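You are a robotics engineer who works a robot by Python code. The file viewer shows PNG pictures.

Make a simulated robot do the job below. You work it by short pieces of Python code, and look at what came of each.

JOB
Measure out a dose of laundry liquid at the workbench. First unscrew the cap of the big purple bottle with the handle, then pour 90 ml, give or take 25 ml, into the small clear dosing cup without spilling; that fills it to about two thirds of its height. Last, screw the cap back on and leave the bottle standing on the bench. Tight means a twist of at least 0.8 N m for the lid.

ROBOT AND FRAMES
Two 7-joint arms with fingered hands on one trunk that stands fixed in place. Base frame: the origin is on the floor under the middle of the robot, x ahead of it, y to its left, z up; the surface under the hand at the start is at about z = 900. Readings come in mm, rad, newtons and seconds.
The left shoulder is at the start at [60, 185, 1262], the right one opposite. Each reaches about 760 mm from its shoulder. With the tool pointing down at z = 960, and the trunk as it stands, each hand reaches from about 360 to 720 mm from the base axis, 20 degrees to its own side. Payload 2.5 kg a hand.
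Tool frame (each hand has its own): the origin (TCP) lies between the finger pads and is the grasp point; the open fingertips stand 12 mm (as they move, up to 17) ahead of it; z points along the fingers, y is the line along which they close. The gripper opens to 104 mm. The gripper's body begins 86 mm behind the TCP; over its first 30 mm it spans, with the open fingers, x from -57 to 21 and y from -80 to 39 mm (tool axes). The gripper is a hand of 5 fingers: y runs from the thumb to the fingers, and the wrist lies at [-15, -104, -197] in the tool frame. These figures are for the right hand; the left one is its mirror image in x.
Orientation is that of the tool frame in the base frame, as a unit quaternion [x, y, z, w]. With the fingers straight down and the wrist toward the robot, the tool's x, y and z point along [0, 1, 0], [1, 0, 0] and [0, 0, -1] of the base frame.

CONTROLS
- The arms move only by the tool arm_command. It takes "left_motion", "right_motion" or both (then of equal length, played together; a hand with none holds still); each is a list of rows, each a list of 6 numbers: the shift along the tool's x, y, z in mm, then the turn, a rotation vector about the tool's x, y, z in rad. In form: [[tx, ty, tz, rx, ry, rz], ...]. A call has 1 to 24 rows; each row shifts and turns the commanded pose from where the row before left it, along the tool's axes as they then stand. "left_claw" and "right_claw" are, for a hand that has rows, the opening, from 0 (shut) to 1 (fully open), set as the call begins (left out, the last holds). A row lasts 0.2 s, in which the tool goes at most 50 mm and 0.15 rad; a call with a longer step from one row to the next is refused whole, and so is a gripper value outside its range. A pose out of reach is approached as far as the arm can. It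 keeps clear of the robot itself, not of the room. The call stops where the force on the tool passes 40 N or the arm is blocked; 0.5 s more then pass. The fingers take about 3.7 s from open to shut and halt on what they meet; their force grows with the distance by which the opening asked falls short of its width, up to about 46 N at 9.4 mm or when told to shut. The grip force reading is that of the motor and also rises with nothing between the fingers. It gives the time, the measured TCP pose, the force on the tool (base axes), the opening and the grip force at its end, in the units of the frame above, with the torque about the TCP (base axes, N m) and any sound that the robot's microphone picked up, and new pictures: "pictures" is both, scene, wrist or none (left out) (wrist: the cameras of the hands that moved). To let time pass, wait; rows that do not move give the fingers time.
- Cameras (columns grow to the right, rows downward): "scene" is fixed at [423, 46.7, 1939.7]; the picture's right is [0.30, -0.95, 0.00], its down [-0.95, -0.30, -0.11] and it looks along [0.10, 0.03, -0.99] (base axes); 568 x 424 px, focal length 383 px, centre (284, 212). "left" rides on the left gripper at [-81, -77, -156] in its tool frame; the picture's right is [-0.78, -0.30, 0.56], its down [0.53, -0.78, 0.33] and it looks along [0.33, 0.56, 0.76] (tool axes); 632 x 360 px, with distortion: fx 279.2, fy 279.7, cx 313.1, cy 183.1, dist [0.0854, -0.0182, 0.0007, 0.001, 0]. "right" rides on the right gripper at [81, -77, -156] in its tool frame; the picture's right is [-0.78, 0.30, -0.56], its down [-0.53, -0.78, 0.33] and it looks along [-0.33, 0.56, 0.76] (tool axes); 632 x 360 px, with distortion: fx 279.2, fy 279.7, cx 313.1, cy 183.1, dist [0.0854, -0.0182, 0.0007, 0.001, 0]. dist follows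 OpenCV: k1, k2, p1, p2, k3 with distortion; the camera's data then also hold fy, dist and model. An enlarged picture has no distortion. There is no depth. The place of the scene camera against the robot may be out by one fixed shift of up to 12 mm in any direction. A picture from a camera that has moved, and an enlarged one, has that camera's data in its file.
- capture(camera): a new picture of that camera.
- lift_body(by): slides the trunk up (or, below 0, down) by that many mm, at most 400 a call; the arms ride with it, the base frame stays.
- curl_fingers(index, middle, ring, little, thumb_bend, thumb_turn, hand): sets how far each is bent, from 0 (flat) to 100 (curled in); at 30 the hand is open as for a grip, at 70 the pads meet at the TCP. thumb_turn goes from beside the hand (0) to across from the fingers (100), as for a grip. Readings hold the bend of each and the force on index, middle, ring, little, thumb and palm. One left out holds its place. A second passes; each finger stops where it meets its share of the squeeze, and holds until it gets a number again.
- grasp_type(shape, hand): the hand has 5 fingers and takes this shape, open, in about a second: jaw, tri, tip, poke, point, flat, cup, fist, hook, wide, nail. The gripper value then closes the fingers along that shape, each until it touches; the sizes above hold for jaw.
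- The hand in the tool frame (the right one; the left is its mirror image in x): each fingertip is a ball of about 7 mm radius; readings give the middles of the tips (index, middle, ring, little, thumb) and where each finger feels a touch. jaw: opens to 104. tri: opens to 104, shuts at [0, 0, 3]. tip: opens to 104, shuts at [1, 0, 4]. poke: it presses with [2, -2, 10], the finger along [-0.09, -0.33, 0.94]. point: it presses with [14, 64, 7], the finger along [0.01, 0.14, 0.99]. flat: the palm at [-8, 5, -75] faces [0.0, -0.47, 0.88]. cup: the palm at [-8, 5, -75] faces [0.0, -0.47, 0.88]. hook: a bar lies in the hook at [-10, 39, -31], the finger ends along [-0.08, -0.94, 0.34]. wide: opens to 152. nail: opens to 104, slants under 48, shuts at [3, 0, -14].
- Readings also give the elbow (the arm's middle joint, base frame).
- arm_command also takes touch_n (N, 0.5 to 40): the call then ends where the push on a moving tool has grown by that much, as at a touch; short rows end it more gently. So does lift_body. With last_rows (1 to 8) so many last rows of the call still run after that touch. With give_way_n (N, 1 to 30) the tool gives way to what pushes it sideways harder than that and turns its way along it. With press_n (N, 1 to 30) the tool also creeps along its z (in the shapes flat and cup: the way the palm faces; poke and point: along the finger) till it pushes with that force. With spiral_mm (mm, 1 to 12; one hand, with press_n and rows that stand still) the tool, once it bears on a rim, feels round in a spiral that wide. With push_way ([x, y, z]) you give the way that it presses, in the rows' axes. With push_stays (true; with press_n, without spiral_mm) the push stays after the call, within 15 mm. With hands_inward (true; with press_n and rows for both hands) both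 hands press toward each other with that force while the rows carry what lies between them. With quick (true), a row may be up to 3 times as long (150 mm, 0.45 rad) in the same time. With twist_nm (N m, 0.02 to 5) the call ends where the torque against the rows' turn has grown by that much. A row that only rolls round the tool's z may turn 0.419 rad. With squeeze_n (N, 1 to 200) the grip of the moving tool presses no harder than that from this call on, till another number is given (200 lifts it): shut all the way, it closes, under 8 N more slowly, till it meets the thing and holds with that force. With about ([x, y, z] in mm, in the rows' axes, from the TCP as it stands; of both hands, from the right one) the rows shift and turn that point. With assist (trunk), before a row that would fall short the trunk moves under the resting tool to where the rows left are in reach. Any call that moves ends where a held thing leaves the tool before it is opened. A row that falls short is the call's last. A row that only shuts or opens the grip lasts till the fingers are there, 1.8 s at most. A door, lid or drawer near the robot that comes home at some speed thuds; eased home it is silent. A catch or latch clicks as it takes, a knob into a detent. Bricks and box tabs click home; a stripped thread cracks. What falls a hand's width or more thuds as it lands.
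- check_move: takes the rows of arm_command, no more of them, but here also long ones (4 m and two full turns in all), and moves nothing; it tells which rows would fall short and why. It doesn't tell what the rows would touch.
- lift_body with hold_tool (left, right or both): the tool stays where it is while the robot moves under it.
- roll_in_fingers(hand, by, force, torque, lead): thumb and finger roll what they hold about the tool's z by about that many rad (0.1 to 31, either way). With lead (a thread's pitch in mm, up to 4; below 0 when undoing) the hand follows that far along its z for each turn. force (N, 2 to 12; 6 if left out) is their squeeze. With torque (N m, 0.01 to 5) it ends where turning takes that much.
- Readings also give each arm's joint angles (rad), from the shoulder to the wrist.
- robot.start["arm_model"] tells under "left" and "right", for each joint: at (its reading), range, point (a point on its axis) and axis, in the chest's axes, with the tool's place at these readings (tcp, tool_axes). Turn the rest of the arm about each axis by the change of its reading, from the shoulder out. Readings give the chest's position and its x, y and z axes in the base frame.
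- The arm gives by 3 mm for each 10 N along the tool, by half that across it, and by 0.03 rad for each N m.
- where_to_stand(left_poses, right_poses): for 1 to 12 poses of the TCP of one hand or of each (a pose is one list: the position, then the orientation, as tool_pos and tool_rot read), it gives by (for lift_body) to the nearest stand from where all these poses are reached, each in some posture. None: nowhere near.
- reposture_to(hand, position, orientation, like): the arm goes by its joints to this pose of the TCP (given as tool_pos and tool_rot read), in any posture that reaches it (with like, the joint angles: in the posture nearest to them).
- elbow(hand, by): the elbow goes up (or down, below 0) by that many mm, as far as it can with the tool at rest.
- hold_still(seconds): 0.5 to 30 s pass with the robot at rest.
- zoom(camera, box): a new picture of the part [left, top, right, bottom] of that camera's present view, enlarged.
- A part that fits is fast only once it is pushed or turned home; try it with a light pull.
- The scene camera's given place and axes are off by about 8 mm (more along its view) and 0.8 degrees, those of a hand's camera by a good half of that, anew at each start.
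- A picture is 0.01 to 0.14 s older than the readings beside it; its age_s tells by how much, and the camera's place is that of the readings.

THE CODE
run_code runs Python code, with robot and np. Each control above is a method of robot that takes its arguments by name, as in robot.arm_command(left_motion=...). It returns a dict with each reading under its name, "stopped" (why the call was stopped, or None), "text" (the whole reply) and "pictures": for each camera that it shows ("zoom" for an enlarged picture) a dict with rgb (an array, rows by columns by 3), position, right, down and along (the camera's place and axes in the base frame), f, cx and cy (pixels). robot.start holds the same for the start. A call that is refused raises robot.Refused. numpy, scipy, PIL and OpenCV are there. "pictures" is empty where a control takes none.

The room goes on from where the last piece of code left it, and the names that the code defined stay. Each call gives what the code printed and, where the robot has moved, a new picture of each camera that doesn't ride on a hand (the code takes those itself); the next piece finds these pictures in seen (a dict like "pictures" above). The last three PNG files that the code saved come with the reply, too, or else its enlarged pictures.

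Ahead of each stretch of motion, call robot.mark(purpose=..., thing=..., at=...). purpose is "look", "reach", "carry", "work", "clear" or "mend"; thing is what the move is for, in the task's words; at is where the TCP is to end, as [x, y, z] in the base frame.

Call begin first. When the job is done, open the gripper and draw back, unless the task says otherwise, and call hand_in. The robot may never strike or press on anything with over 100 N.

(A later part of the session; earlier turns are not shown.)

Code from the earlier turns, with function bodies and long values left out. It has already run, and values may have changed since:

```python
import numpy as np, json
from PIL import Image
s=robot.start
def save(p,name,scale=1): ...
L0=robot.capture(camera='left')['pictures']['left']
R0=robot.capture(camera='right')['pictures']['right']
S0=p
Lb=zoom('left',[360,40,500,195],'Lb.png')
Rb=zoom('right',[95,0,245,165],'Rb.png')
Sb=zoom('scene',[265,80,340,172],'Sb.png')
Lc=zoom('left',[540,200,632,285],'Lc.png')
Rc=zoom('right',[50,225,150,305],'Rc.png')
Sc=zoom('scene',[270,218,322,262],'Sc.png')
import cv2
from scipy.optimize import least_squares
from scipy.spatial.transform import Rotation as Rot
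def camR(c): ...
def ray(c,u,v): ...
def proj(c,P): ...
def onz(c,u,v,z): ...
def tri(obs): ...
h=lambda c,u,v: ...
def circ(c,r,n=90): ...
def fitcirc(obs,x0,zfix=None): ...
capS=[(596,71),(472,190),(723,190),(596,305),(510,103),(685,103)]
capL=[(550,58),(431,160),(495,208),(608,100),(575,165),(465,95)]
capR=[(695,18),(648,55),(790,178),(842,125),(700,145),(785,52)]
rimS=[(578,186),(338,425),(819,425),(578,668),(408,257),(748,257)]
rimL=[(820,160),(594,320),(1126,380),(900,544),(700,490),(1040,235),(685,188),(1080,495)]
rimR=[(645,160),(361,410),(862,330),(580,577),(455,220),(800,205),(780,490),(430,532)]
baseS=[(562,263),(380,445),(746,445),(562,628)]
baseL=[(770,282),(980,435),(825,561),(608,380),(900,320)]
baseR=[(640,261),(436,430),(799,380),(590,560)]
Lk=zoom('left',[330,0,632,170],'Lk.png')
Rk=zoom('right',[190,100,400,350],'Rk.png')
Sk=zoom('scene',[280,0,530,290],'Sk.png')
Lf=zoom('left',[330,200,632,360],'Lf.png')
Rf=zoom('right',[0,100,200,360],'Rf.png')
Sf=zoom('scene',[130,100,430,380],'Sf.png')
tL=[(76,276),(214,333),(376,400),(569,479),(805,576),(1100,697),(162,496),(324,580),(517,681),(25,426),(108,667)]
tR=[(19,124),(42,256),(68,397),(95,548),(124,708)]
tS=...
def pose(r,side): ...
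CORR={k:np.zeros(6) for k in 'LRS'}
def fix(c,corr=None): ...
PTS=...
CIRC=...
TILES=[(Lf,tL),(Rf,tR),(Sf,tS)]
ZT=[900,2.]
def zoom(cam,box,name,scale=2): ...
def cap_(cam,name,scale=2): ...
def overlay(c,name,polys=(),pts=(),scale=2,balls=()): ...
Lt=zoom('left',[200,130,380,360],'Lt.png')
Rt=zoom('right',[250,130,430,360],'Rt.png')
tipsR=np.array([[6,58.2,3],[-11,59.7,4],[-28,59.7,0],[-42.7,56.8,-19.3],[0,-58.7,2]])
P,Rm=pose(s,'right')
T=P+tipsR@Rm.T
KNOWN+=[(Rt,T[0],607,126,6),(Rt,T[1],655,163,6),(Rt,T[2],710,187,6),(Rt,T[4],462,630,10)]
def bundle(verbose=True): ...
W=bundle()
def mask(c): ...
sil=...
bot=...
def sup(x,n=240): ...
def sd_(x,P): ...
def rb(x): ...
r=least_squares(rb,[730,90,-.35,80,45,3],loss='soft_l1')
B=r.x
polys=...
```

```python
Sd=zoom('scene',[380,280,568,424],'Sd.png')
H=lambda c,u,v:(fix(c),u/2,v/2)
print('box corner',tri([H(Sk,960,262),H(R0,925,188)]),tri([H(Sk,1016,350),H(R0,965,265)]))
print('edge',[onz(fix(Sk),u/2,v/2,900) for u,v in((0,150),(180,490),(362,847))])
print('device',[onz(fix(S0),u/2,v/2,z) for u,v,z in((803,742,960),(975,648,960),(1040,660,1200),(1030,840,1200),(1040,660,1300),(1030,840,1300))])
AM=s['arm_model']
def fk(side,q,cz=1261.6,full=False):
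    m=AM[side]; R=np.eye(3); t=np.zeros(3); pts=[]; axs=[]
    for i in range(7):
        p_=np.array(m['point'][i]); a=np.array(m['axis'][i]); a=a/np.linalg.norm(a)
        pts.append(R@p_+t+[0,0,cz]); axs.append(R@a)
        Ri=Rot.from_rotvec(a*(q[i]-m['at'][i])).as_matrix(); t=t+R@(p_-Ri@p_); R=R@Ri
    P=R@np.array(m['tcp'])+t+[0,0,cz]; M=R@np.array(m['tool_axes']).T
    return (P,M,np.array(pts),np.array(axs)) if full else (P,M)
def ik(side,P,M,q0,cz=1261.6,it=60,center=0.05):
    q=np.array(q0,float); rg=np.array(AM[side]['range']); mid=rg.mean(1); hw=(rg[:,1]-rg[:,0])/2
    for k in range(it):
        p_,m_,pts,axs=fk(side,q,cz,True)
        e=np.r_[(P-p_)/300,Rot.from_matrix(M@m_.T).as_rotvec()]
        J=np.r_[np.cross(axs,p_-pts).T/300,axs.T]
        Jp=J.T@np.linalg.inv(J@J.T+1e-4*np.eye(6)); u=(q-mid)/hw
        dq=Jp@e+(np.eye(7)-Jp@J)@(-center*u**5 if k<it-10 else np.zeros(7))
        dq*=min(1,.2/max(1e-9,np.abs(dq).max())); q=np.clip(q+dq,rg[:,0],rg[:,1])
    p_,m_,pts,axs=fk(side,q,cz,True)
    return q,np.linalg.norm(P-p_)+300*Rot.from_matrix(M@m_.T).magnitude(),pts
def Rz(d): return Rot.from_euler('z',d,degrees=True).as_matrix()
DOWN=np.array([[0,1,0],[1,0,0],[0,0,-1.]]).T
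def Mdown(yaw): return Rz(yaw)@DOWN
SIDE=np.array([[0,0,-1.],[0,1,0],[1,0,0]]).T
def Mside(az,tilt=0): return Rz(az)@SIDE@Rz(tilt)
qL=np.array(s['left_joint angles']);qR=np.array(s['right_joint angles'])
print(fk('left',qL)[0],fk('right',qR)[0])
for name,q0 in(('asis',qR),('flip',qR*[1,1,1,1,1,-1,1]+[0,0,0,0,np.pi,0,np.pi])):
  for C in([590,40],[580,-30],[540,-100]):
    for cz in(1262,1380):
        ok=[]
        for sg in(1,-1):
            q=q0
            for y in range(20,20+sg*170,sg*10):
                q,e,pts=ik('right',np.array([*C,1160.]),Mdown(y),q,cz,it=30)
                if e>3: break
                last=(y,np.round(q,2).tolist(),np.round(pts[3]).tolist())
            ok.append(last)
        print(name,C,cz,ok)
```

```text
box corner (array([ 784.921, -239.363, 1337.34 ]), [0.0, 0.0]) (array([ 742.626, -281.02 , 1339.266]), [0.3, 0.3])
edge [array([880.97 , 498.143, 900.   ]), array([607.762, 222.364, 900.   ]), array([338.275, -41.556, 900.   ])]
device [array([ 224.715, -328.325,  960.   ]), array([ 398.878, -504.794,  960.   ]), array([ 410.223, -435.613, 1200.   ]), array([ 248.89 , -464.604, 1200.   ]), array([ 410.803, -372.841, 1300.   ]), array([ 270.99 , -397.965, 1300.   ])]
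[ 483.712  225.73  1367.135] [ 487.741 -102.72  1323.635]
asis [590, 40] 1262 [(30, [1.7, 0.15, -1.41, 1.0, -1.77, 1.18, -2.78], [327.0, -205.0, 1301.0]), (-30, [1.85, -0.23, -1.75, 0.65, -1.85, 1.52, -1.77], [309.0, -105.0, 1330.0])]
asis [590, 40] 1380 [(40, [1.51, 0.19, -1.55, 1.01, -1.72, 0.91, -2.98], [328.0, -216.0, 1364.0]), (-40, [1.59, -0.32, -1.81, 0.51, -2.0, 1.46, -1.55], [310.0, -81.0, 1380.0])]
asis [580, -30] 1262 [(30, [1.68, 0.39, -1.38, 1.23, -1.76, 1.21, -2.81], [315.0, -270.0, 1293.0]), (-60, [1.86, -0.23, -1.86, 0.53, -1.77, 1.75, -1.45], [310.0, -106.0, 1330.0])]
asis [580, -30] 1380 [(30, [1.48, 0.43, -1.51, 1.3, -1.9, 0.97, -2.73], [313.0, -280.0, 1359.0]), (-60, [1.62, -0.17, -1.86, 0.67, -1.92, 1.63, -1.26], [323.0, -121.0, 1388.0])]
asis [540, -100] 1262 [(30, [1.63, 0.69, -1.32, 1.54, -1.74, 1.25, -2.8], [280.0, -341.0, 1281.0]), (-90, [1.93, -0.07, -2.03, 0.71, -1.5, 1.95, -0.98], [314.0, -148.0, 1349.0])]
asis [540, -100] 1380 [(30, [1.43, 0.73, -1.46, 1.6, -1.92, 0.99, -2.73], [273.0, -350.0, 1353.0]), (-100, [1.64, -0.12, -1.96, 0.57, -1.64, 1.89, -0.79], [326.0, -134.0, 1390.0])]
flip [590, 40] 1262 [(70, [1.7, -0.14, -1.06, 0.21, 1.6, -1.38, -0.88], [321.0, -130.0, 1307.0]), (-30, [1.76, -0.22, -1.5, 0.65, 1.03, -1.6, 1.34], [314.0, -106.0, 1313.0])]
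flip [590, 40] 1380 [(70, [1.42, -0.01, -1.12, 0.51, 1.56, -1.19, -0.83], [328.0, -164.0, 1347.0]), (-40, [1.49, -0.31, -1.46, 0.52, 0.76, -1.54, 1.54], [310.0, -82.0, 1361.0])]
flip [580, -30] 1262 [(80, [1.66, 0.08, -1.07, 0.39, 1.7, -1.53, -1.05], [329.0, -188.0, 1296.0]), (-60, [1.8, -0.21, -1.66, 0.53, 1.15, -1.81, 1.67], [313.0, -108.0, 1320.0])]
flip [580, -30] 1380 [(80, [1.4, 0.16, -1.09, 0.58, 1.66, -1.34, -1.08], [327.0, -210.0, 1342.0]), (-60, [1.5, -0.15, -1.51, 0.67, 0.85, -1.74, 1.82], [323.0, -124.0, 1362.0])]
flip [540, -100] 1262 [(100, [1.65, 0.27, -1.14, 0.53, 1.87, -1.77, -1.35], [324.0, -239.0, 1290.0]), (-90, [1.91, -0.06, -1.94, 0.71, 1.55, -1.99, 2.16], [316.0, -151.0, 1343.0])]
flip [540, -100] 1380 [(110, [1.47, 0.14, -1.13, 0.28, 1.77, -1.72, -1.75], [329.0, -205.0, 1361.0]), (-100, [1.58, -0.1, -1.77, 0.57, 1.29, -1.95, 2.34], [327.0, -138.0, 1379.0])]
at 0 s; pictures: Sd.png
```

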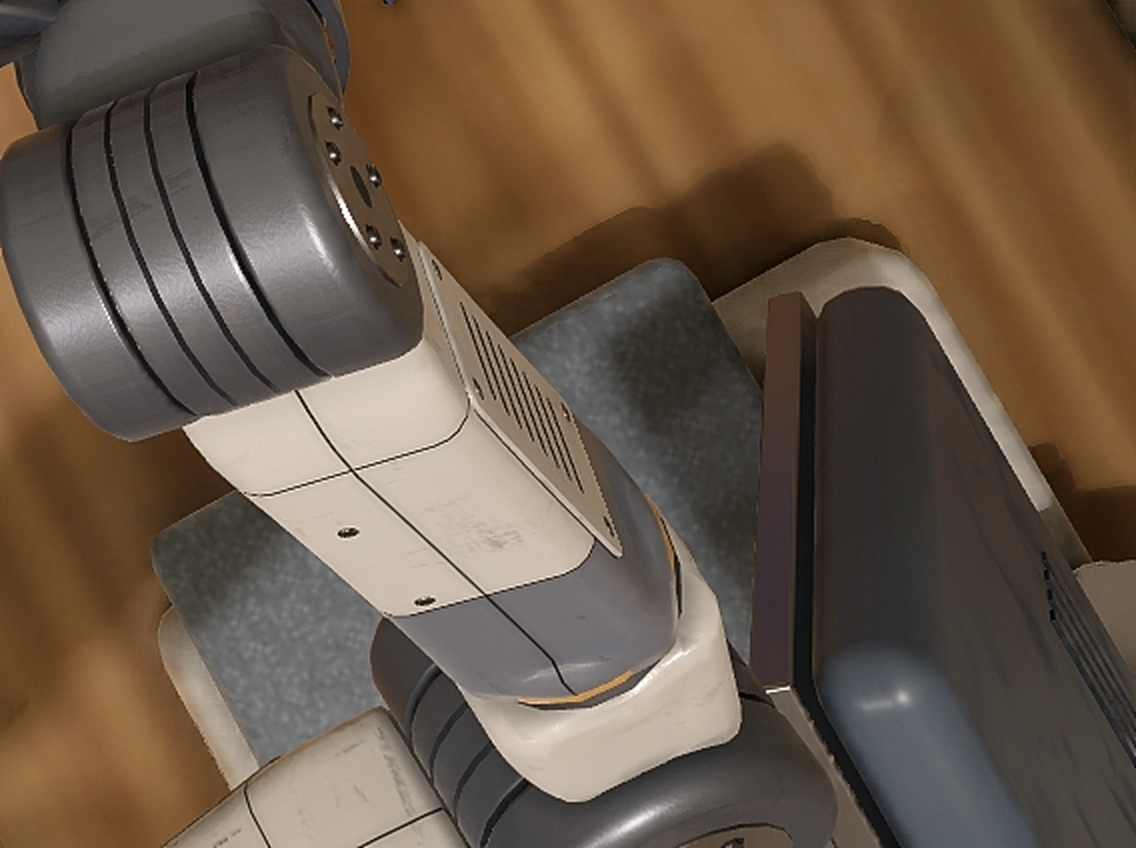

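```python
from scipy.spatial.transform import Slerp
CMD={sd:pose(s,sd) for sd in('left','right')}
LAST=s
def rows_from(start,poses):
    P,M=start; out=[]
    for P2,M2 in poses:
        out.append(np.r_[M.T@(np.array(P2)-P),Rot.from_matrix(M.T@M2).as_rotvec()].tolist()); P,M=np.array(P2,float),M2
    return out
def ease(n,k=.25):
    t=(np.arange(n)+.5)/n; v=np.minimum(1,np.minimum(t,1-t)/k+.15) if k>0 else np.ones(n); return np.cumsum(v)/v.sum()
def interp(a,b,ts):
    rv=Rot.from_matrix(a[1].T@b[1]).as_rotvec()
    return [(np.array(a[0])*(1-t)+np.array(b[0])*t,a[1]@Rot.from_rotvec(rv*t).as_matrix()) for t in ts]
def show(r,sides=('left','right')):
    print('clock',r['clock'],'stopped',r['stopped'],{k:v for k,v in r.items() if 'sound' in k or 'heard' in k})
    for sd in sides:
        if sd+'_tool_pos' not in r: continue
        P,M=pose(r,sd); print(sd,P,'x',M[:,0],'y',M[:,1],'z',M[:,2])
        print('   ',{k[len(sd)+1:]:(np.round(v,2).tolist() if not isinstance(v,(str,dict)) and v is not None and not(isinstance(v,list) and any(e is None for e in v)) else v) for k,v in r.items() if k.startswith(sd) and 'tool_' not in k})
C0=np.array([731.5,86.8]); AZ0=-19.
def uv_(az): a=np.radians(az); return np.array([np.cos(a),np.sin(a),0]),np.array([-np.sin(a),np.cos(a),0])
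u0,v0=uv_(AZ0); ZG=1047
pre=(np.r_[C0,ZG]-125*u0,Mside(AZ0)); grasp=(np.r_[C0,ZG]-30*u0,Mside(AZ0))
C1=np.array([590.,-5]); AZ1=-57; u1,v1=uv_(AZ1); place=(np.r_[C1,ZG]-30*u1,Mside(AZ1))
path=interp(CMD['left'],pre,ease(18))
q=qL
for P,M in path+[grasp,place]:
    q,e,pts=ik('left',P,M,q); print(np.round(P),np.round(q,2),round(e,1),np.round(pts[3]),np.round(pts[5]))
CUP=np.array([457.1,16.4])
def pourpose(az,tilt,lip):
    M=Mside(az,tilt); return np.array(lip)-M@np.array([-128,-22*np.sign(tilt),30]),M
print(Mside(0,80))
for az,sg in((0,1),(20,1),(-20,1),(-45,-1),(-20,-1)):
    qq=q
    for tl in(30,60,85,100):
        P,M=pourpose(az,sg*tl,[*CUP,990+max(0,75-tl)*4]); qq,e,pts=ik('left',P,M,qq); print(az,sg*tl,np.round(P),np.round(qq,2),round(e,1),np.round(pts[3]),np.round(pts[5]))
print(robot.check_move(left_motion=rows_from(CMD['left'],[pre,grasp,place]))['text'])
for C in([590,-5],[575,-40]):
    ps=[(np.r_[C,1170.],Mdown(y)) for y in(0,20,30,35,40,45,50,55,60,20,-20,-35,-40,-45,-50,-55,-60,-65,-70)]
    print(robot.check_move(right_motion=rows_from(CMD['right'],ps))['text'])
```

```text
[ 486.  225. 1363.] [ 2.1   0.77 -1.21  1.35  1.42 -1.81  0.58] 0.0 [ 236.  359. 1372.] [ 378.  243. 1558.]
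[ 490.  222. 1352.] [ 2.16  0.83 -1.35  1.43  1.5  -1.68  0.67] 0.0 [ 222.  371. 1374.] [ 375.  244. 1543.]
[ 496.  217. 1337.] [ 2.14  0.89 -1.39  1.53  1.49 -1.58  0.79] 0.0 [ 214.  383. 1364.] [ 372.  246. 1520.]
[ 505.  211. 1316.] [ 2.07  0.97 -1.38  1.66  1.44 -1.48  0.94] 0.0 [ 207.  396. 1346.] [ 367.  247. 1489.]
[ 513.  204. 1295.] [ 1.98  1.03 -1.37  1.78  1.35 -1.37  1.11] 0.0 [ 201.  407. 1327.] [ 363.  246. 1454.]
[ 522.  197. 1273.] [ 1.87  1.09 -1.35  1.89  1.22 -1.27  1.29] 0.0 [ 195.  415. 1308.] [ 359.  243. 1418.]
[ 531.  190. 1251.] [ 1.75  1.12 -1.33  1.99  1.06 -1.19  1.49] 0.0 [ 191.  420. 1291.] [ 355.  238. 1381.]
[ 540.  184. 1229.] [ 1.61  1.14 -1.3   2.06  0.87 -1.13  1.71] 0.0 [ 190.  422. 1272.] [ 353.  231. 1343.]
[ 548.  177. 1208.] [ 1.44  1.13 -1.25  2.11  0.64 -1.1   1.92] 0.0 [ 193.  421. 1251.] [ 352.  221. 1305.]
[ 557.  170. 1186.] [ 1.22  1.08 -1.15  2.12  0.4  -1.11  2.1 ] 0.0 [ 198.  415. 1221.] [ 352.  209. 1266.]
[ 566.  164. 1164.] [ 0.96  0.98 -0.98  2.11  0.16 -1.13  2.21] 0.0 [ 200.  400. 1177.] [ 354.  196. 1227.]
[ 575.  157. 1142.] [ 0.68  0.81 -0.77  2.07 -0.08 -1.12  2.23] 0.0 [ 195.  371. 1118.] [ 357.  180. 1189.]
[ 584.  150. 1121.] [ 0.44  0.56 -0.56  1.99 -0.32 -1.03  2.18] 0.0 [ 176.  319. 1057.] [ 362.  163. 1151.]
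[ 592.  143. 1099.] [ 0.29  0.28 -0.38  1.88 -0.56 -0.85  2.15] 0.0 [ 153.  251. 1016.] [ 369.  144. 1115.]
[ 601.  137. 1079.] [ 0.22  0.04 -0.25  1.75 -0.8  -0.66  2.23] 0.0 [ 138.  190. 1002.] [ 377.  125. 1081.]
[ 607.  132. 1063.] [ 0.2  -0.11 -0.17  1.64 -1.05 -0.53  2.41] 0.0 [ 133.  153. 1003.] [ 384.  109. 1057.]
[ 611.  129. 1053.] [ 0.21 -0.14 -0.16  1.55 -1.26 -0.51  2.65] 0.0 [ 135.  144. 1005.] [ 390.   99. 1041.]
[ 613.  127. 1047.] [ 0.23 -0.11 -0.21  1.5  -1.34 -0.56  2.8 ] 0.0 [ 140.  150. 1005.] [ 393.   93. 1032.]
[ 703.   97. 1047.] [ 0.65 -0.14 -0.3   0.88 -1.55 -0.63  3.  ] 65.6 [ 236.  142. 1060.] [ 482.   63. 1032.]
[ 574.   20. 1047.] [ 0.25  0.23 -0.45  1.61 -0.27 -0.19  2.14] 0.0 [ 143.  237. 1009.] [ 379.  129. 1032.]
[[ 0.     0.     1.   ]
 [ 0.985  0.174  0.   ]
 [-0.174  0.985  0.   ]]
0 30 [ 427.   99. 1070.] [-0.38 -0.31 -0.4   1.85  0.77  0.89 -0.2 ] 0.0 [ -18.   95. 1018.] [ 230.   17. 1005.]
0 60 [ 427.  138. 1005.] [-0.28  0.06 -0.38  1.58  0.67  1.1  -0.21] 0.0 [  4. 195. 997.] [230.  99. 907.]
0 85 [ 427.  146. 1001.] [-0.26  0.24 -0.39  1.56  0.54  1.08 -0.39] 0.0 [   9.  242. 1002.] [230. 152. 895.]
0 100 [ 427.  139. 1034.] [-0.3   0.35 -0.37  1.76  0.5   0.9  -0.58] 0.0 [   1.  270. 1011.] [230. 172. 934.]
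20 30 [ 401.   84. 1070.] [-0.19 -0.33 -0.62  1.59  0.89  1.49 -0.46] 0.0 [  29.   87. 1011.] [ 244.  -61. 1005.]
20 60 [ 387.  121. 1005.] [-0.22 -0.05 -0.59  1.46  0.81  1.51 -0.59] 0.0 [ 17. 161. 995.] [215.  16. 907.]
20 85 [ 385.  128. 1001.] [-0.28  0.12 -0.59  1.54  0.71  1.37 -0.87] 0.0 [  2. 205. 998.] [197.  66. 895.]
20 100 [ 387.  121. 1034.] [-0.33  0.22 -0.59  1.77  0.71  1.16 -1.15] 0.0 [ -12.  233. 1005.] [191.  84. 934.]
-20 30 [ 457.  105. 1070.] [-0.39 -0.39 -0.07  1.96  0.05  0.34  0.68] 0.0 [ -16.   81. 1024.] [ 244.   94. 1005.]
-20 60 [ 471.  141. 1005.] [-0.2   0.   -0.05  1.51  0.07  0.81  0.54] 0.0 [ 26. 185. 993.] [272. 172. 907.]
-20 85 [ 473.  148. 1001.] [-0.12  0.18 -0.09  1.38 -0.04  0.98  0.37] 0.0 [ 49. 232. 995.] [290. 221. 895.]
-20 100 [ 471.  142. 1034.] [-0.13  0.29 -0.11  1.54 -0.11  0.9   0.26] 0.0 [  46.  260. 1002.] [297. 240. 934.]
-45 -30 [ 377.  -21. 1070.] [-0.5  -0.09 -0.65  2.39 -0.65 -0.75  2.25] 0.0 [ -55.  149. 1019.] [ 168.   49. 1109.]
-45 -60 [ 350.  -49. 1005.] [-0.59 -0.14 -0.61  2.33 -0.34 -0.84  2.4 ] 0.0 [ -73.  136. 1031.] [ 164.   45. 1088.]
-45 -85 [ 344.  -54. 1001.] [-0.51 -0.18 -0.49  2.38  0.04 -1.14  2.51] 0.0 [ -53.  128. 1022.] [ 188.   69. 1103.]
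-45 -100 [ 349.  -49. 1034.] [-0.35 -0.23 -0.39  2.46  0.25 -1.46  2.68] 0.0 [ -13.  117. 1010.] [ 212.   93. 1139.]
-20 -30 [ 401.  -51. 1070.] [-0.23 -0.27 -0.96  1.97 -1.4  -1.23  2.92] 0.0 [  13.   97. 1010.] [ 182.  -76. 1109.]
-20 -60 [ 387.  -88. 1005.] [-0.54 -0.4  -0.79  1.91 -1.25 -0.86  3.  ] 94.5 [ -52.   66. 1046.] [ 168.  -72. 1068.]
-20 -85 [ 385.  -95. 1001.] [-0.55 -0.4  -0.73  2.04 -0.77 -0.88  3.  ] 77.8 [ -55.   67. 1046.] [ 180.  -41. 1085.]
-20 -100 [ 387.  -88. 1034.] [-0.48 -0.4  -0.71  2.2  -0.49 -1.08  3.  ] 70.7 [ -39.   68. 1039.] [ 195.  -12. 1123.]
left hand would fall short: row 2 (row 2: joint 7 at its end (1 is at the shoulder); short by 32.0 mm and 0.0 rad; another posture of the arm reaches the last pose; with assist the robot looks for a place from which the rows are in reach)
left fingertips at the last pose, as now bent (base frame): [[624.0, 48.0, 1053.0], [625.0, 48.0, 1036.0], [624.0, 52.0, 1019.0], [611.0, 66.0, 1004.0], [525.0, -15.0, 1047.0]]
right hand would fall short: row 6, 7, 8, 9, 10, 17, 18, 19 (row 6: joint 7 at its end (1 is at the shoulder); short by 0.0 mm and 0.14 rad; no clear posture reaches the last pose from here; it does with the tool turned by [0.471, -0.227, 0.0] rad about the base axes; with assist the robot looks for a place from which the rows are in reach)
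right fingertips at the last pose, as now bent (base frame): [[615.0, -57.0, 1166.0], [599.0, -64.0, 1165.0], [583.0, -70.0, 1169.0], [568.0, -73.0, 1188.0], [569.0, 51.0, 1167.0]]
right hand would fall short: row 6, 7, 8, 9, 10 (row 6: joint 7 at its end (1 is at the shoulder); short by 1.0 mm and 0.122 rad; another posture of the arm reaches the last pose; with assist the robot looks for a place from which the rows are in reach)
right fingertips at the last pose, as now bent (base frame): [[600.0, -92.0, 1166.0], [584.0, -99.0, 1165.0], [568.0, -105.0, 1169.0], [553.0, -108.0, 1188.0], [554.0, 16.0, 1167.0]]
at 0 s; pictures: scene
```

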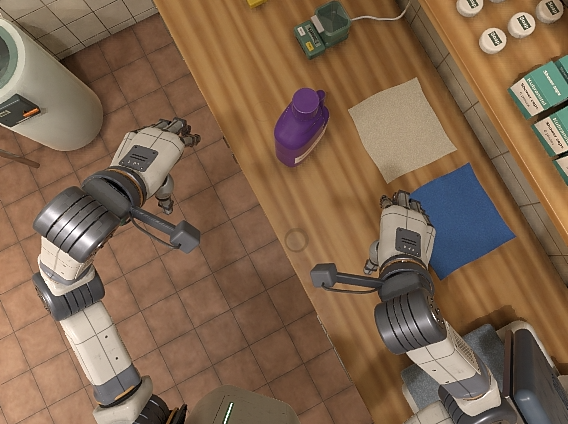

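```python
qpre,e,pts=ik('left',*pre,[0.45,0.25,-0.7,1.5,1.3,0.7,0.4],center=0); print(qpre,e,pts[3])
def bdist(P,C=C0,az=AZ0):
    x=[*C,np.radians(az),86,47.2,2.8]; d=sd_(x,P); dz=P[2]-1135
    d1=np.hypot(max(d,0),max(dz,0)) if (d>0 or dz>0) else d
    dc=np.hypot(max(np.hypot(*(P[:2]-C))-28,0),max(P[2]-1184,0)); return min(d1,dc)
tipsL=tipsR*[-1,1,1]
for t in np.linspace(0,1,11):
    P,M=fk('left',qL+(qpre-qL)*t); print(round(t,1),np.round(P),np.round(M[:,2],2),round(min(bdist(P+M@k) for k in tipsL)))
# same wrist joints, but TCP along the straight line: solve the first four joints for position
def jpath(ts):
    out=[]; q=qL.copy()
    for t in ts:
        qr=qL+(qpre-qL)*t; Pt=CMD['left'][0]+(pre[0]-CMD['left'][0])*t+np.array([25,35,0])*np.sin(np.pi*t)
        r=least_squares(lambda x:np.r_[fk('left',np.r_[x,qr[4:]])[0]-Pt,(x-qr[:4])*3],qr[:4]); q=np.r_[r.x,qr[4:]]
        P,M,pts,_=fk('left',q,full=True); out.append((P,M)); print(np.round(P),np.round(q,2),np.round(M[:,2],2),np.round(pts[3]),np.round(pts[5]),round(min(bdist(P+M@k) for k in tipsL)))
    out[-1]=pre; return out
pathL=jpath(ease(18))
rw=rows_from(CMD['left'],pathL); print([ (round(np.linalg.norm(r[:3])),round(np.linalg.norm(r[3:]),2)) for r in rw])
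pp=[pourpose(0,0.01,[CUP[0]+30,CUP[1]+120,1220]),pourpose(0,85,[*CUP,990]),pourpose(0,105,[*CUP,990])]
print(robot.check_move(left_motion=rows_from(CMD['left'],pathL+[grasp,place]+pp))['text'])
```

```text
[ 0.268  0.019 -0.36   1.502  1.897  0.697 -0.276] 3.2918665646207744e-13 [ 149.535  183.237 1006.154]
0.0 [ 484.  226. 1367.] [-0. -0. -1.] 272
0.1 [ 528.  154. 1334.] [ 0.07 -0.13 -0.99] 198
0.2 [ 553.   80. 1307.] [ 0.1  -0.31 -0.94] 156
0.3 [ 564.   16. 1291.] [ 0.11 -0.53 -0.84] 157
0.4 [ 569.  -32. 1286.] [ 0.11 -0.74 -0.67] 169
0.5 [ 578.  -57. 1286.] [ 0.14 -0.89 -0.44] 173
0.6 [ 593.  -56. 1282.] [ 0.23 -0.96 -0.19] 153
0.7 [ 614.  -30. 1262.] [ 0.38 -0.92  0.03] 102
0.8 [ 632.   14. 1217.] [ 0.59 -0.79  0.16] 33
0.9 [ 637.   70. 1144.] [ 0.8  -0.58  0.15] -21
1.0 [ 613.  127. 1047.] [ 0.95 -0.33  0.  ] 56
[ 487.  227. 1363.] [ 1.89  0.68 -0.84  1.37  1.18 -1.96  0.48] [ 0.04  0.   -1.  ] [ 263.  344. 1342.] [ 376.  244. 1556.] 268
[ 494.  227. 1352.] [ 1.83  0.74 -0.83  1.46  1.21 -1.87  0.45] [ 0.1  -0.   -0.99] [ 258.  357. 1328.] [ 372.  252. 1538.] 258
[ 504.  227. 1337.] [ 1.74  0.82 -0.8   1.54  1.24 -1.74  0.41] [ 0.17 -0.03 -0.99] [ 250.  372. 1309.] [ 372.  265. 1513.] 244
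[ 517.  228. 1316.] [ 1.63  0.9  -0.77  1.61  1.29 -1.57  0.37] [ 0.23 -0.1  -0.97] [ 237.  388. 1286.] [ 376.  284. 1481.] 226
[ 530.  227. 1295.] [ 1.49  0.97 -0.73  1.65  1.34 -1.39  0.31] [ 0.29 -0.18 -0.94] [ 224.  401. 1263.] [ 383.  303. 1445.] 207
[ 542.  225. 1273.] [ 1.35  1.03 -0.69  1.67  1.39 -1.21  0.26] [ 0.33 -0.26 -0.91] [ 210.  409. 1243.] [ 391.  319. 1409.] 187
[ 554.  222. 1251.] [ 1.2   1.06 -0.65  1.68  1.43 -1.02  0.21] [ 0.37 -0.34 -0.86] [ 198.  415. 1225.] [ 398.  331. 1370.] 169
[ 564.  218. 1229.] [ 1.05  1.08 -0.6   1.68  1.48 -0.84  0.16] [ 0.41 -0.43 -0.81] [ 188.  417. 1207.] [ 405.  339. 1329.] 150
[ 573.  212. 1208.] [ 0.88  1.06 -0.55  1.68  1.53 -0.66  0.11] [ 0.45 -0.52 -0.73] [ 179.  416. 1185.] [ 409.  343. 1284.] 132
[ 582.  205. 1186.] [ 0.69  1.01 -0.46  1.67  1.58 -0.47  0.05] [ 0.5  -0.61 -0.62] [ 171.  408. 1156.] [ 411.  341. 1233.] 116
[ 589.  195. 1164.] [ 0.47  0.84 -0.31  1.67  1.63 -0.29  0.  ] [ 0.57 -0.71 -0.42] [ 161.  382. 1106.] [ 407.  326. 1169.] 103
[ 595.  185. 1142.] [ 0.32  0.6  -0.21  1.65  1.68 -0.11 -0.05] [ 0.66 -0.73 -0.18] [ 149.  334. 1053.] [ 400.  289. 1105.] 92
[ 600.  173. 1121.] [ 0.26  0.43 -0.22  1.64  1.73  0.08 -0.1 ] [ 0.74 -0.68 -0.04] [ 142.  294. 1028.] [ 395.  244. 1067.] 82
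[ 605.  160. 1099.] [ 0.24  0.3  -0.26  1.61  1.78  0.26 -0.15] [ 0.81 -0.58  0.04] [ 139.  259. 1014.] [ 391.  198. 1045.] 74
[ 608.  148. 1079.] [ 0.23  0.19 -0.3   1.58  1.83  0.43 -0.2 ] [ 0.87 -0.49  0.05] [ 140.  229. 1007.] [ 389.  156. 1034.] 64
[ 611.  138. 1063.] [ 0.24  0.1  -0.33  1.55  1.86  0.56 -0.24] [ 0.91 -0.41  0.04] [ 144.  206. 1005.] [ 390.  125. 1031.] 60
[ 612.  131. 1053.] [ 0.26  0.05 -0.35  1.52  1.88  0.65 -0.26] [ 0.93 -0.35  0.02] [ 147.  191. 1005.] [ 392.  104. 1031.] 58
[ 613.  127. 1047.] [ 0.27  0.02 -0.36  1.5   1.9   0.7  -0.28] [ 0.95 -0.33  0.  ] [ 150.  183. 1006.] [ 393.   93. 1032.] 56
[(7, np.float64(0.05)), (13, np.float64(0.09)), (18, np.float64(0.1)), (24, np.float64(0.11)), (25, np.float64(0.11)), (25, np.float64(0.11)), (25, np.float64(0.1)), (25, np.float64(0.11)), (24, np.float64(0.13)), (24, np.float64(0.16)), (25, np.float64(0.28)), (25, np.float64(0.34)), (25, np.float64(0.24)), (26, np.float64(0.2)), (24, np.float64(0.17)), (18, np.float64(0.13)), (13, np.float64(0.09)), (7, np.float64(0.05))]
every row is in reach
left fingertips at the last pose, as now bent (base frame): [[431.0, 113.0, 1099.0], [432.0, 129.0, 1104.0], [428.0, 145.0, 1110.0], [409.0, 160.0, 1110.0], [429.0, 149.0, 987.0]]
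at 0 s; pictures: scene
```

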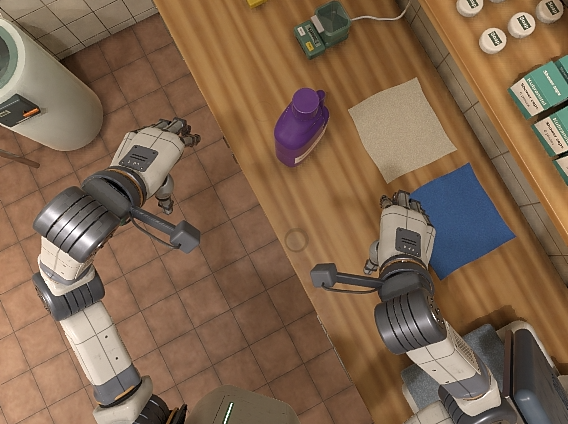

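```python
def resample(poses,n,wr=300,k=.2,smooth=0):
    Ps=np.array([p_[0] for p_ in poses],float); Rs=Rot.from_matrix(np.array([p_[1] for p_ in poses]))
    d=np.hypot(np.linalg.norm(np.diff(Ps,axis=0),axis=1),wr*(Rs[:-1].inv()*Rs[1:]).magnitude()); S=np.r_[0,np.cumsum(d)]/d.sum(); S[-1]=1
    ts=np.clip(ease(n,k),0,1); sl=Slerp(S,Rs)
    out=[(np.array([np.interp(t,S,Ps[:,i]) for i in range(3)]),sl(t).as_matrix()) for t in ts]
    for _ in range(smooth):
        o=[poses[0]]+out
        out=[((o[i-1][0]+2*o[i][0]+o[i+1][0])/4,Rot.from_matrix(np.array([o[i-1][1],o[i][1],o[i][1],o[i+1][1]])).mean().as_matrix()) for i in range(1,n)]+[out[-1]]
    return out
def move(left=None,right=None,**kw):
    global LAST
    a={}
    if left is not None: a['left_motion']=rows_from(CMD['left'],left)
    if right is not None: a['right_motion']=rows_from(CMD['right'],right)
    r=robot.arm_command(**a,**kw); LAST=r
    for sd,ps in(('left',left),('right',right)):
        if ps is None: continue
        if r['stopped'] or any(k in kw for k in('press_n','give_way_n')): CMD[sd]=pose(r,sd)
        else:
            CMD[sd]=(np.array(ps[-1][0],float),ps[-1][1]); P,M=pose(r,sd)
            print(sd,'off by',P-CMD[sd][0],Rot.from_matrix(M@CMD[sd][1].T).as_rotvec())
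    return r
path=resample([CMD['left']]+pathL,23,k=.15,smooth=1)
rw=rows_from(CMD['left'],path); print(np.round([np.linalg.norm(r[3:]) for r in rw],3))
t=robot.check_move(left_motion=rows_from(CMD['left'],path+[grasp]))['text']; print(t)
if t.startswith('every'):
    robot.mark(purpose='reach',thing='big purple bottle',at=pre[0].tolist())
    r=move(left=path,left_claw=1.0); print(r['text'])
    Sh=zoom('scene',[215,110,345,290],'Sh.png'); L1=cap_('left','L1.png'); R1=cap_('right','R1.png')
```

```text
[0.047 0.073 0.099 0.111 0.111 0.11  0.11  0.112 0.117 0.123 0.13  0.133 0.135 0.136 0.135 0.133 0.131 0.129 0.127 0.123 0.105 0.074 0.046]
every row is in reach
left fingertips at the last pose, as now bent (base frame): [[725.0, 149.0, 1053.0], [726.0, 150.0, 1036.0], [723.0, 152.0, 1019.0], [704.0, 156.0, 1004.0], [686.0, 39.0, 1047.0]]
left off by [ 0.09   0.004 -0.1  ] [-0.002 -0.001  0.003]
clock: 5.2
left_tool_pos: [613.4, 127.5, 1046.9]
left_tool_rot: [0.115, 0.697, -0.116, 0.698]
left_force: [-0.5, 0.6, 1.1]
left_moment: [0.02, -0.01, 0.0]
left_finger_gap: 103.7
left_grasp_force: 0.0
left_shape: jaw
left_bend: [30.0, 30.0, 30.0, 30.0, 30.0, 97.0]
left_finger forces: [0.0, 0.0, 0.1, 0.1, 0.0, 0.1]
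left_fingertips: [[-6.1, 57.8, 3.0], [11.2, 59.9, 4.5], [27.8, 60.3, 0.1], [42.4, 56.7, -19.5], [-0.6, -58.2, 2.2]]
left_joint angles: [0.339, 0.15, -0.534, 1.494, 1.995, 0.843, -0.187]
left_elbow: [162.8, 216.4, 1014.0]
right_tool_pos: [488.8, -102.6, 1324.4]
right_tool_rot: [0.707, 0.707, 0.0, 0.0]
right_force: [0.0, 0.5, 0.1]
right_moment: [-0.04, 0.01, -0.01]
right_finger_gap: 103.7
right_grasp_force: 0.2
right_shape: jaw
right_bend: [30.0, 30.0, 30.0, 30.0, 30.0, 97.0]
right_finger forces: [0.1, 0.0, 0.0, 0.0, 0.0, 0.0]
right_fingertips: [[6.0, 58.2, 3.0], [-10.7, 59.6, 3.7], [-28.3, 59.0, -0.1], [-43.0, 56.9, -19.2], [-0.4, -58.9, 1.4]]
right_joint angles: [1.943, 0.496, -1.108, 1.471, -1.854, 1.866, -2.264]
right_elbow: [284.3, -299.6, 1360.8]
left joints allow a turn about the tool's z of: [4.363, -0.873]
trunk travel left (down, up): [-657.0, 283.0]
chest position: [-0.3, -0.0, 1261.6]
chest axes: [[1.0, 0.0, -0.0001], [0.0, 1.0, -0.0001], [0.0001, 0.0001, 1.0]]
at 5 s; pictures: scene, Sh.png, L1.png, R1.png
```

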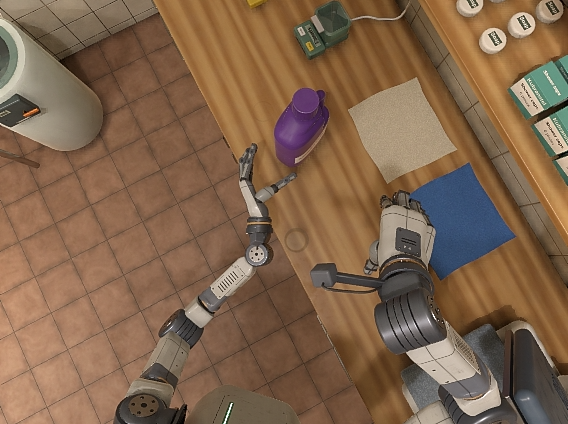

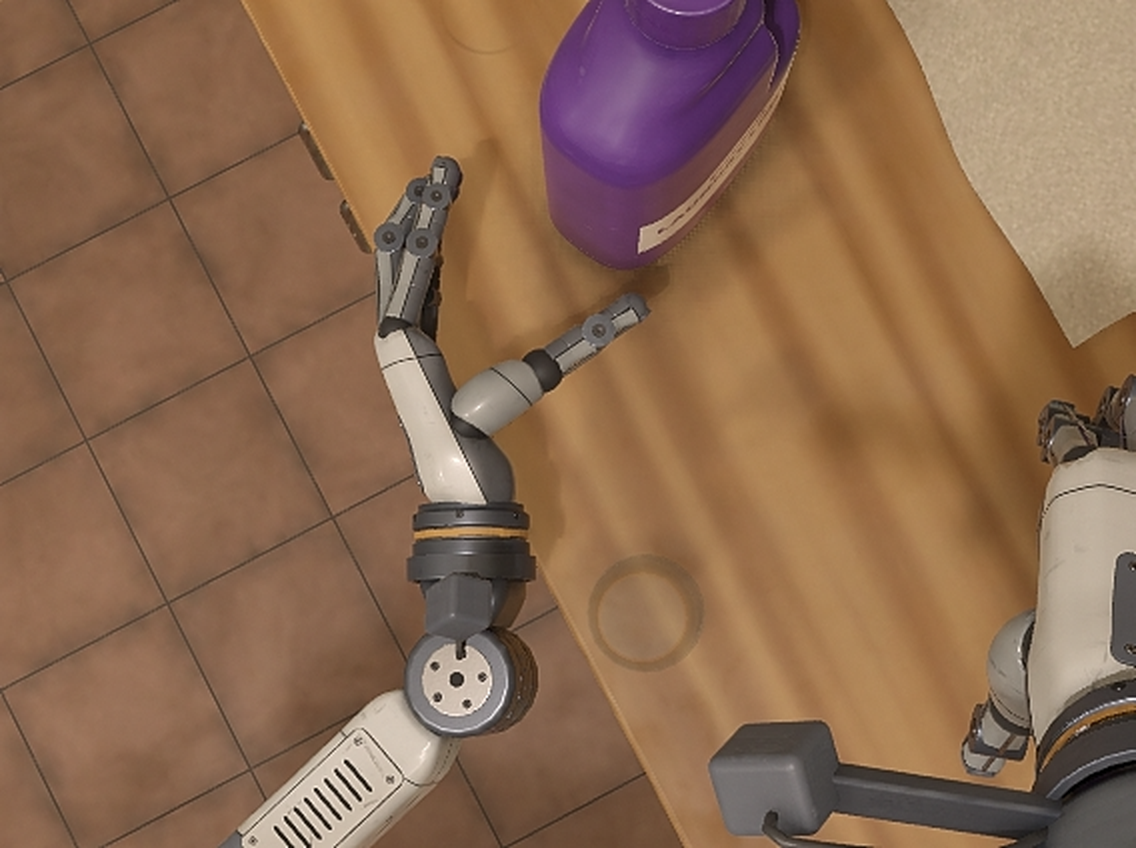

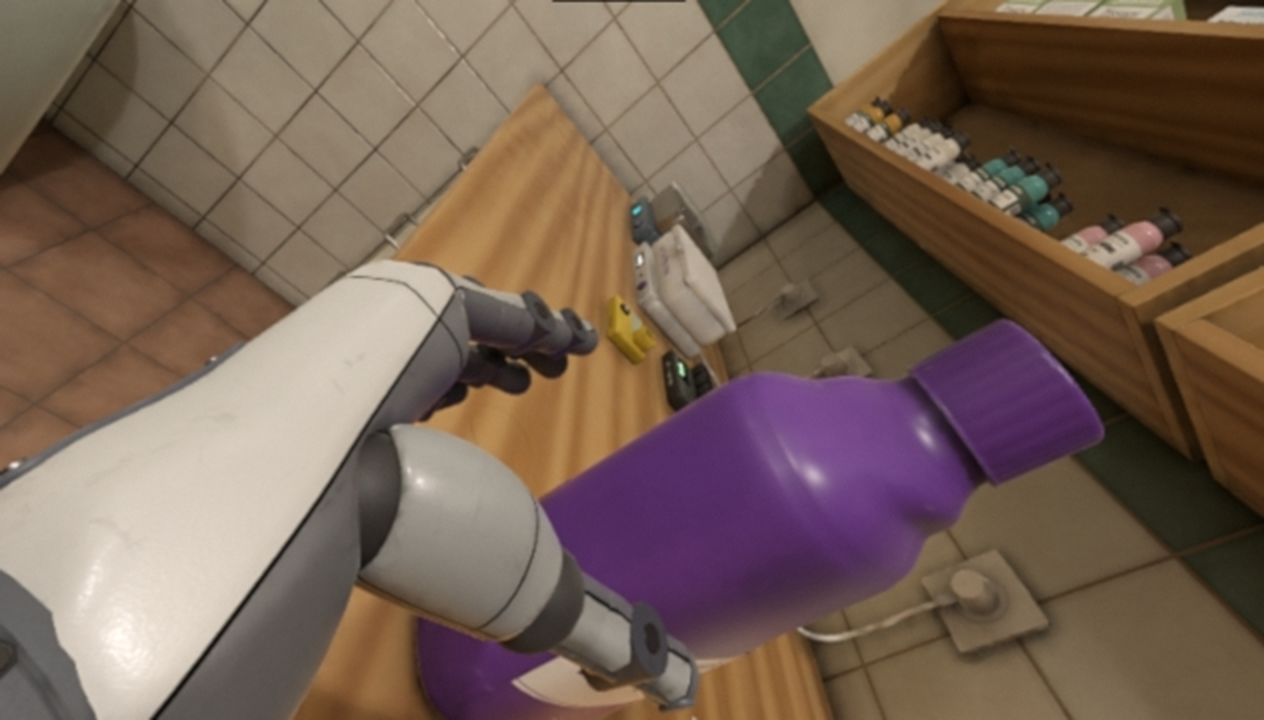

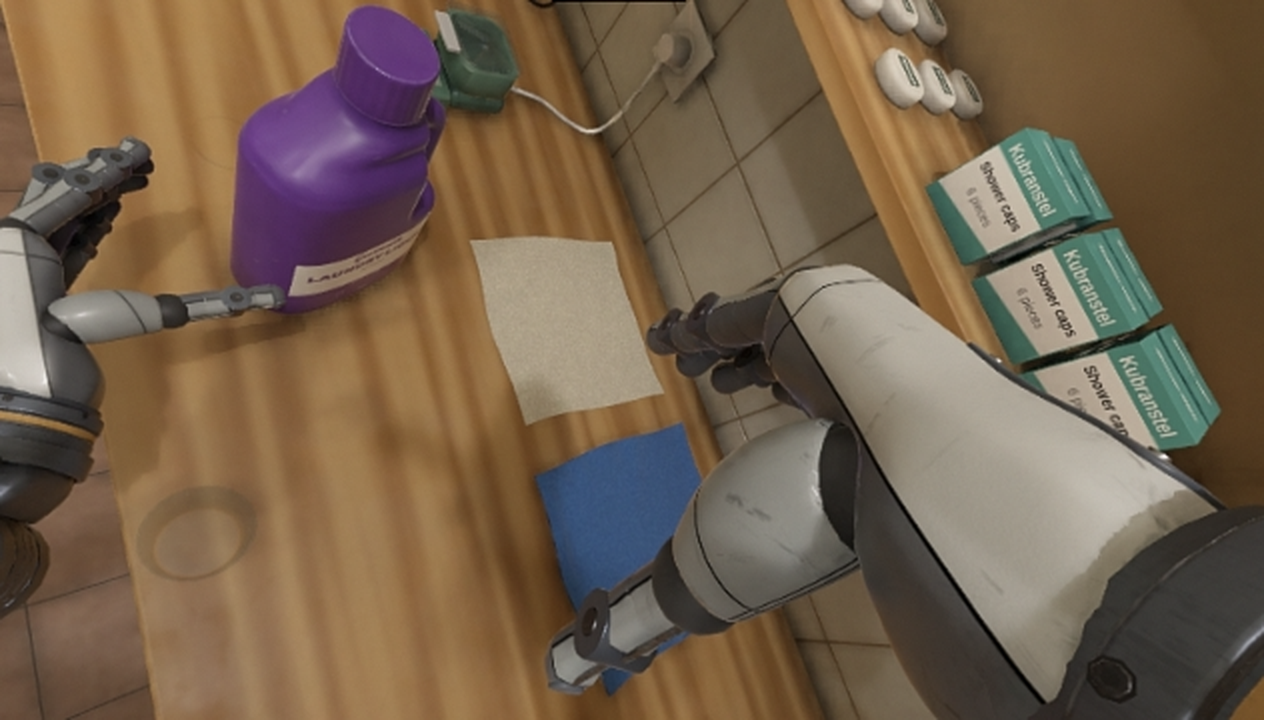

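```python
Sh2=zoom('scene',[228,135,308,215],'Sh2.png')
P,M=pose(r,'left')
def tl(c,u,v,x): return M.T@(onz(fix(c),u/2,v/2,P[2]-x)-P)
for n,(u,v,x) in dict(tbase=(470,412,-5),tmcp=(541,369,-2),tip_=(598,330,-6),ttip=(634,308,0),tin1=(490,368,-3),tin2=(522,360,-3),tin3=(535,350,-2),tin4=(590,316,0),imcp=(393,327,-12),ipip=(423,242,-14),idip=(436,195,-12),itip=(445,170,-6),palm=(443,355,-8),little=(440,300,42)).items(): print(n,tl(Sh,u,v,x).round(1))
def sect(depth,dy=0,rot=0,x=0):
    Q=sup([depth,dy,np.radians(rot),86,47.2,2.8],200); return P+np.c_[np.full(len(Q),x),Q[:,1],Q[:,0]]@M.T
overlay(Sh2,'Sh2.png',[sect(35),sect(45)],balls=[(P+M@k,7) for k in tipsL])
overlay(L1,'L1.png',polys,balls=[(P+M@k,7) for k in tipsL])
Rh=zoom('right',[0,50,170,320],'Rh.png'); overlay(Rh,'Rh.png',balls=[(P+M@k,7) for k in tipsL])
```

```text
tbase [ -5.1 -24.7 -86.1]
tmcp [ -2.  -40.2 -47.1]
tip_ [ -6.  -52.2 -14.5]
ttip [  0.1 -59.7   6.4]
tin1 [ -3.1 -19.2 -62. ]
tin2 [ -3.  -29.9 -49.1]
tin3 [ -2. -32. -41.]
tin4 [  0.  -44.  -10.1]
imcp [-12.2  31.1 -74.8]
ipip [-14.1  44.5 -31.3]
idip [-12.1  54.1  -7.7]
itip [-6.1 59.6  6.5]
palm [ -8.1   3.1 -71.1]
little [ 41.9  30.8 -43.3]
at 5 s; pictures: Sh2.png, L1.png, Rh.png
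```

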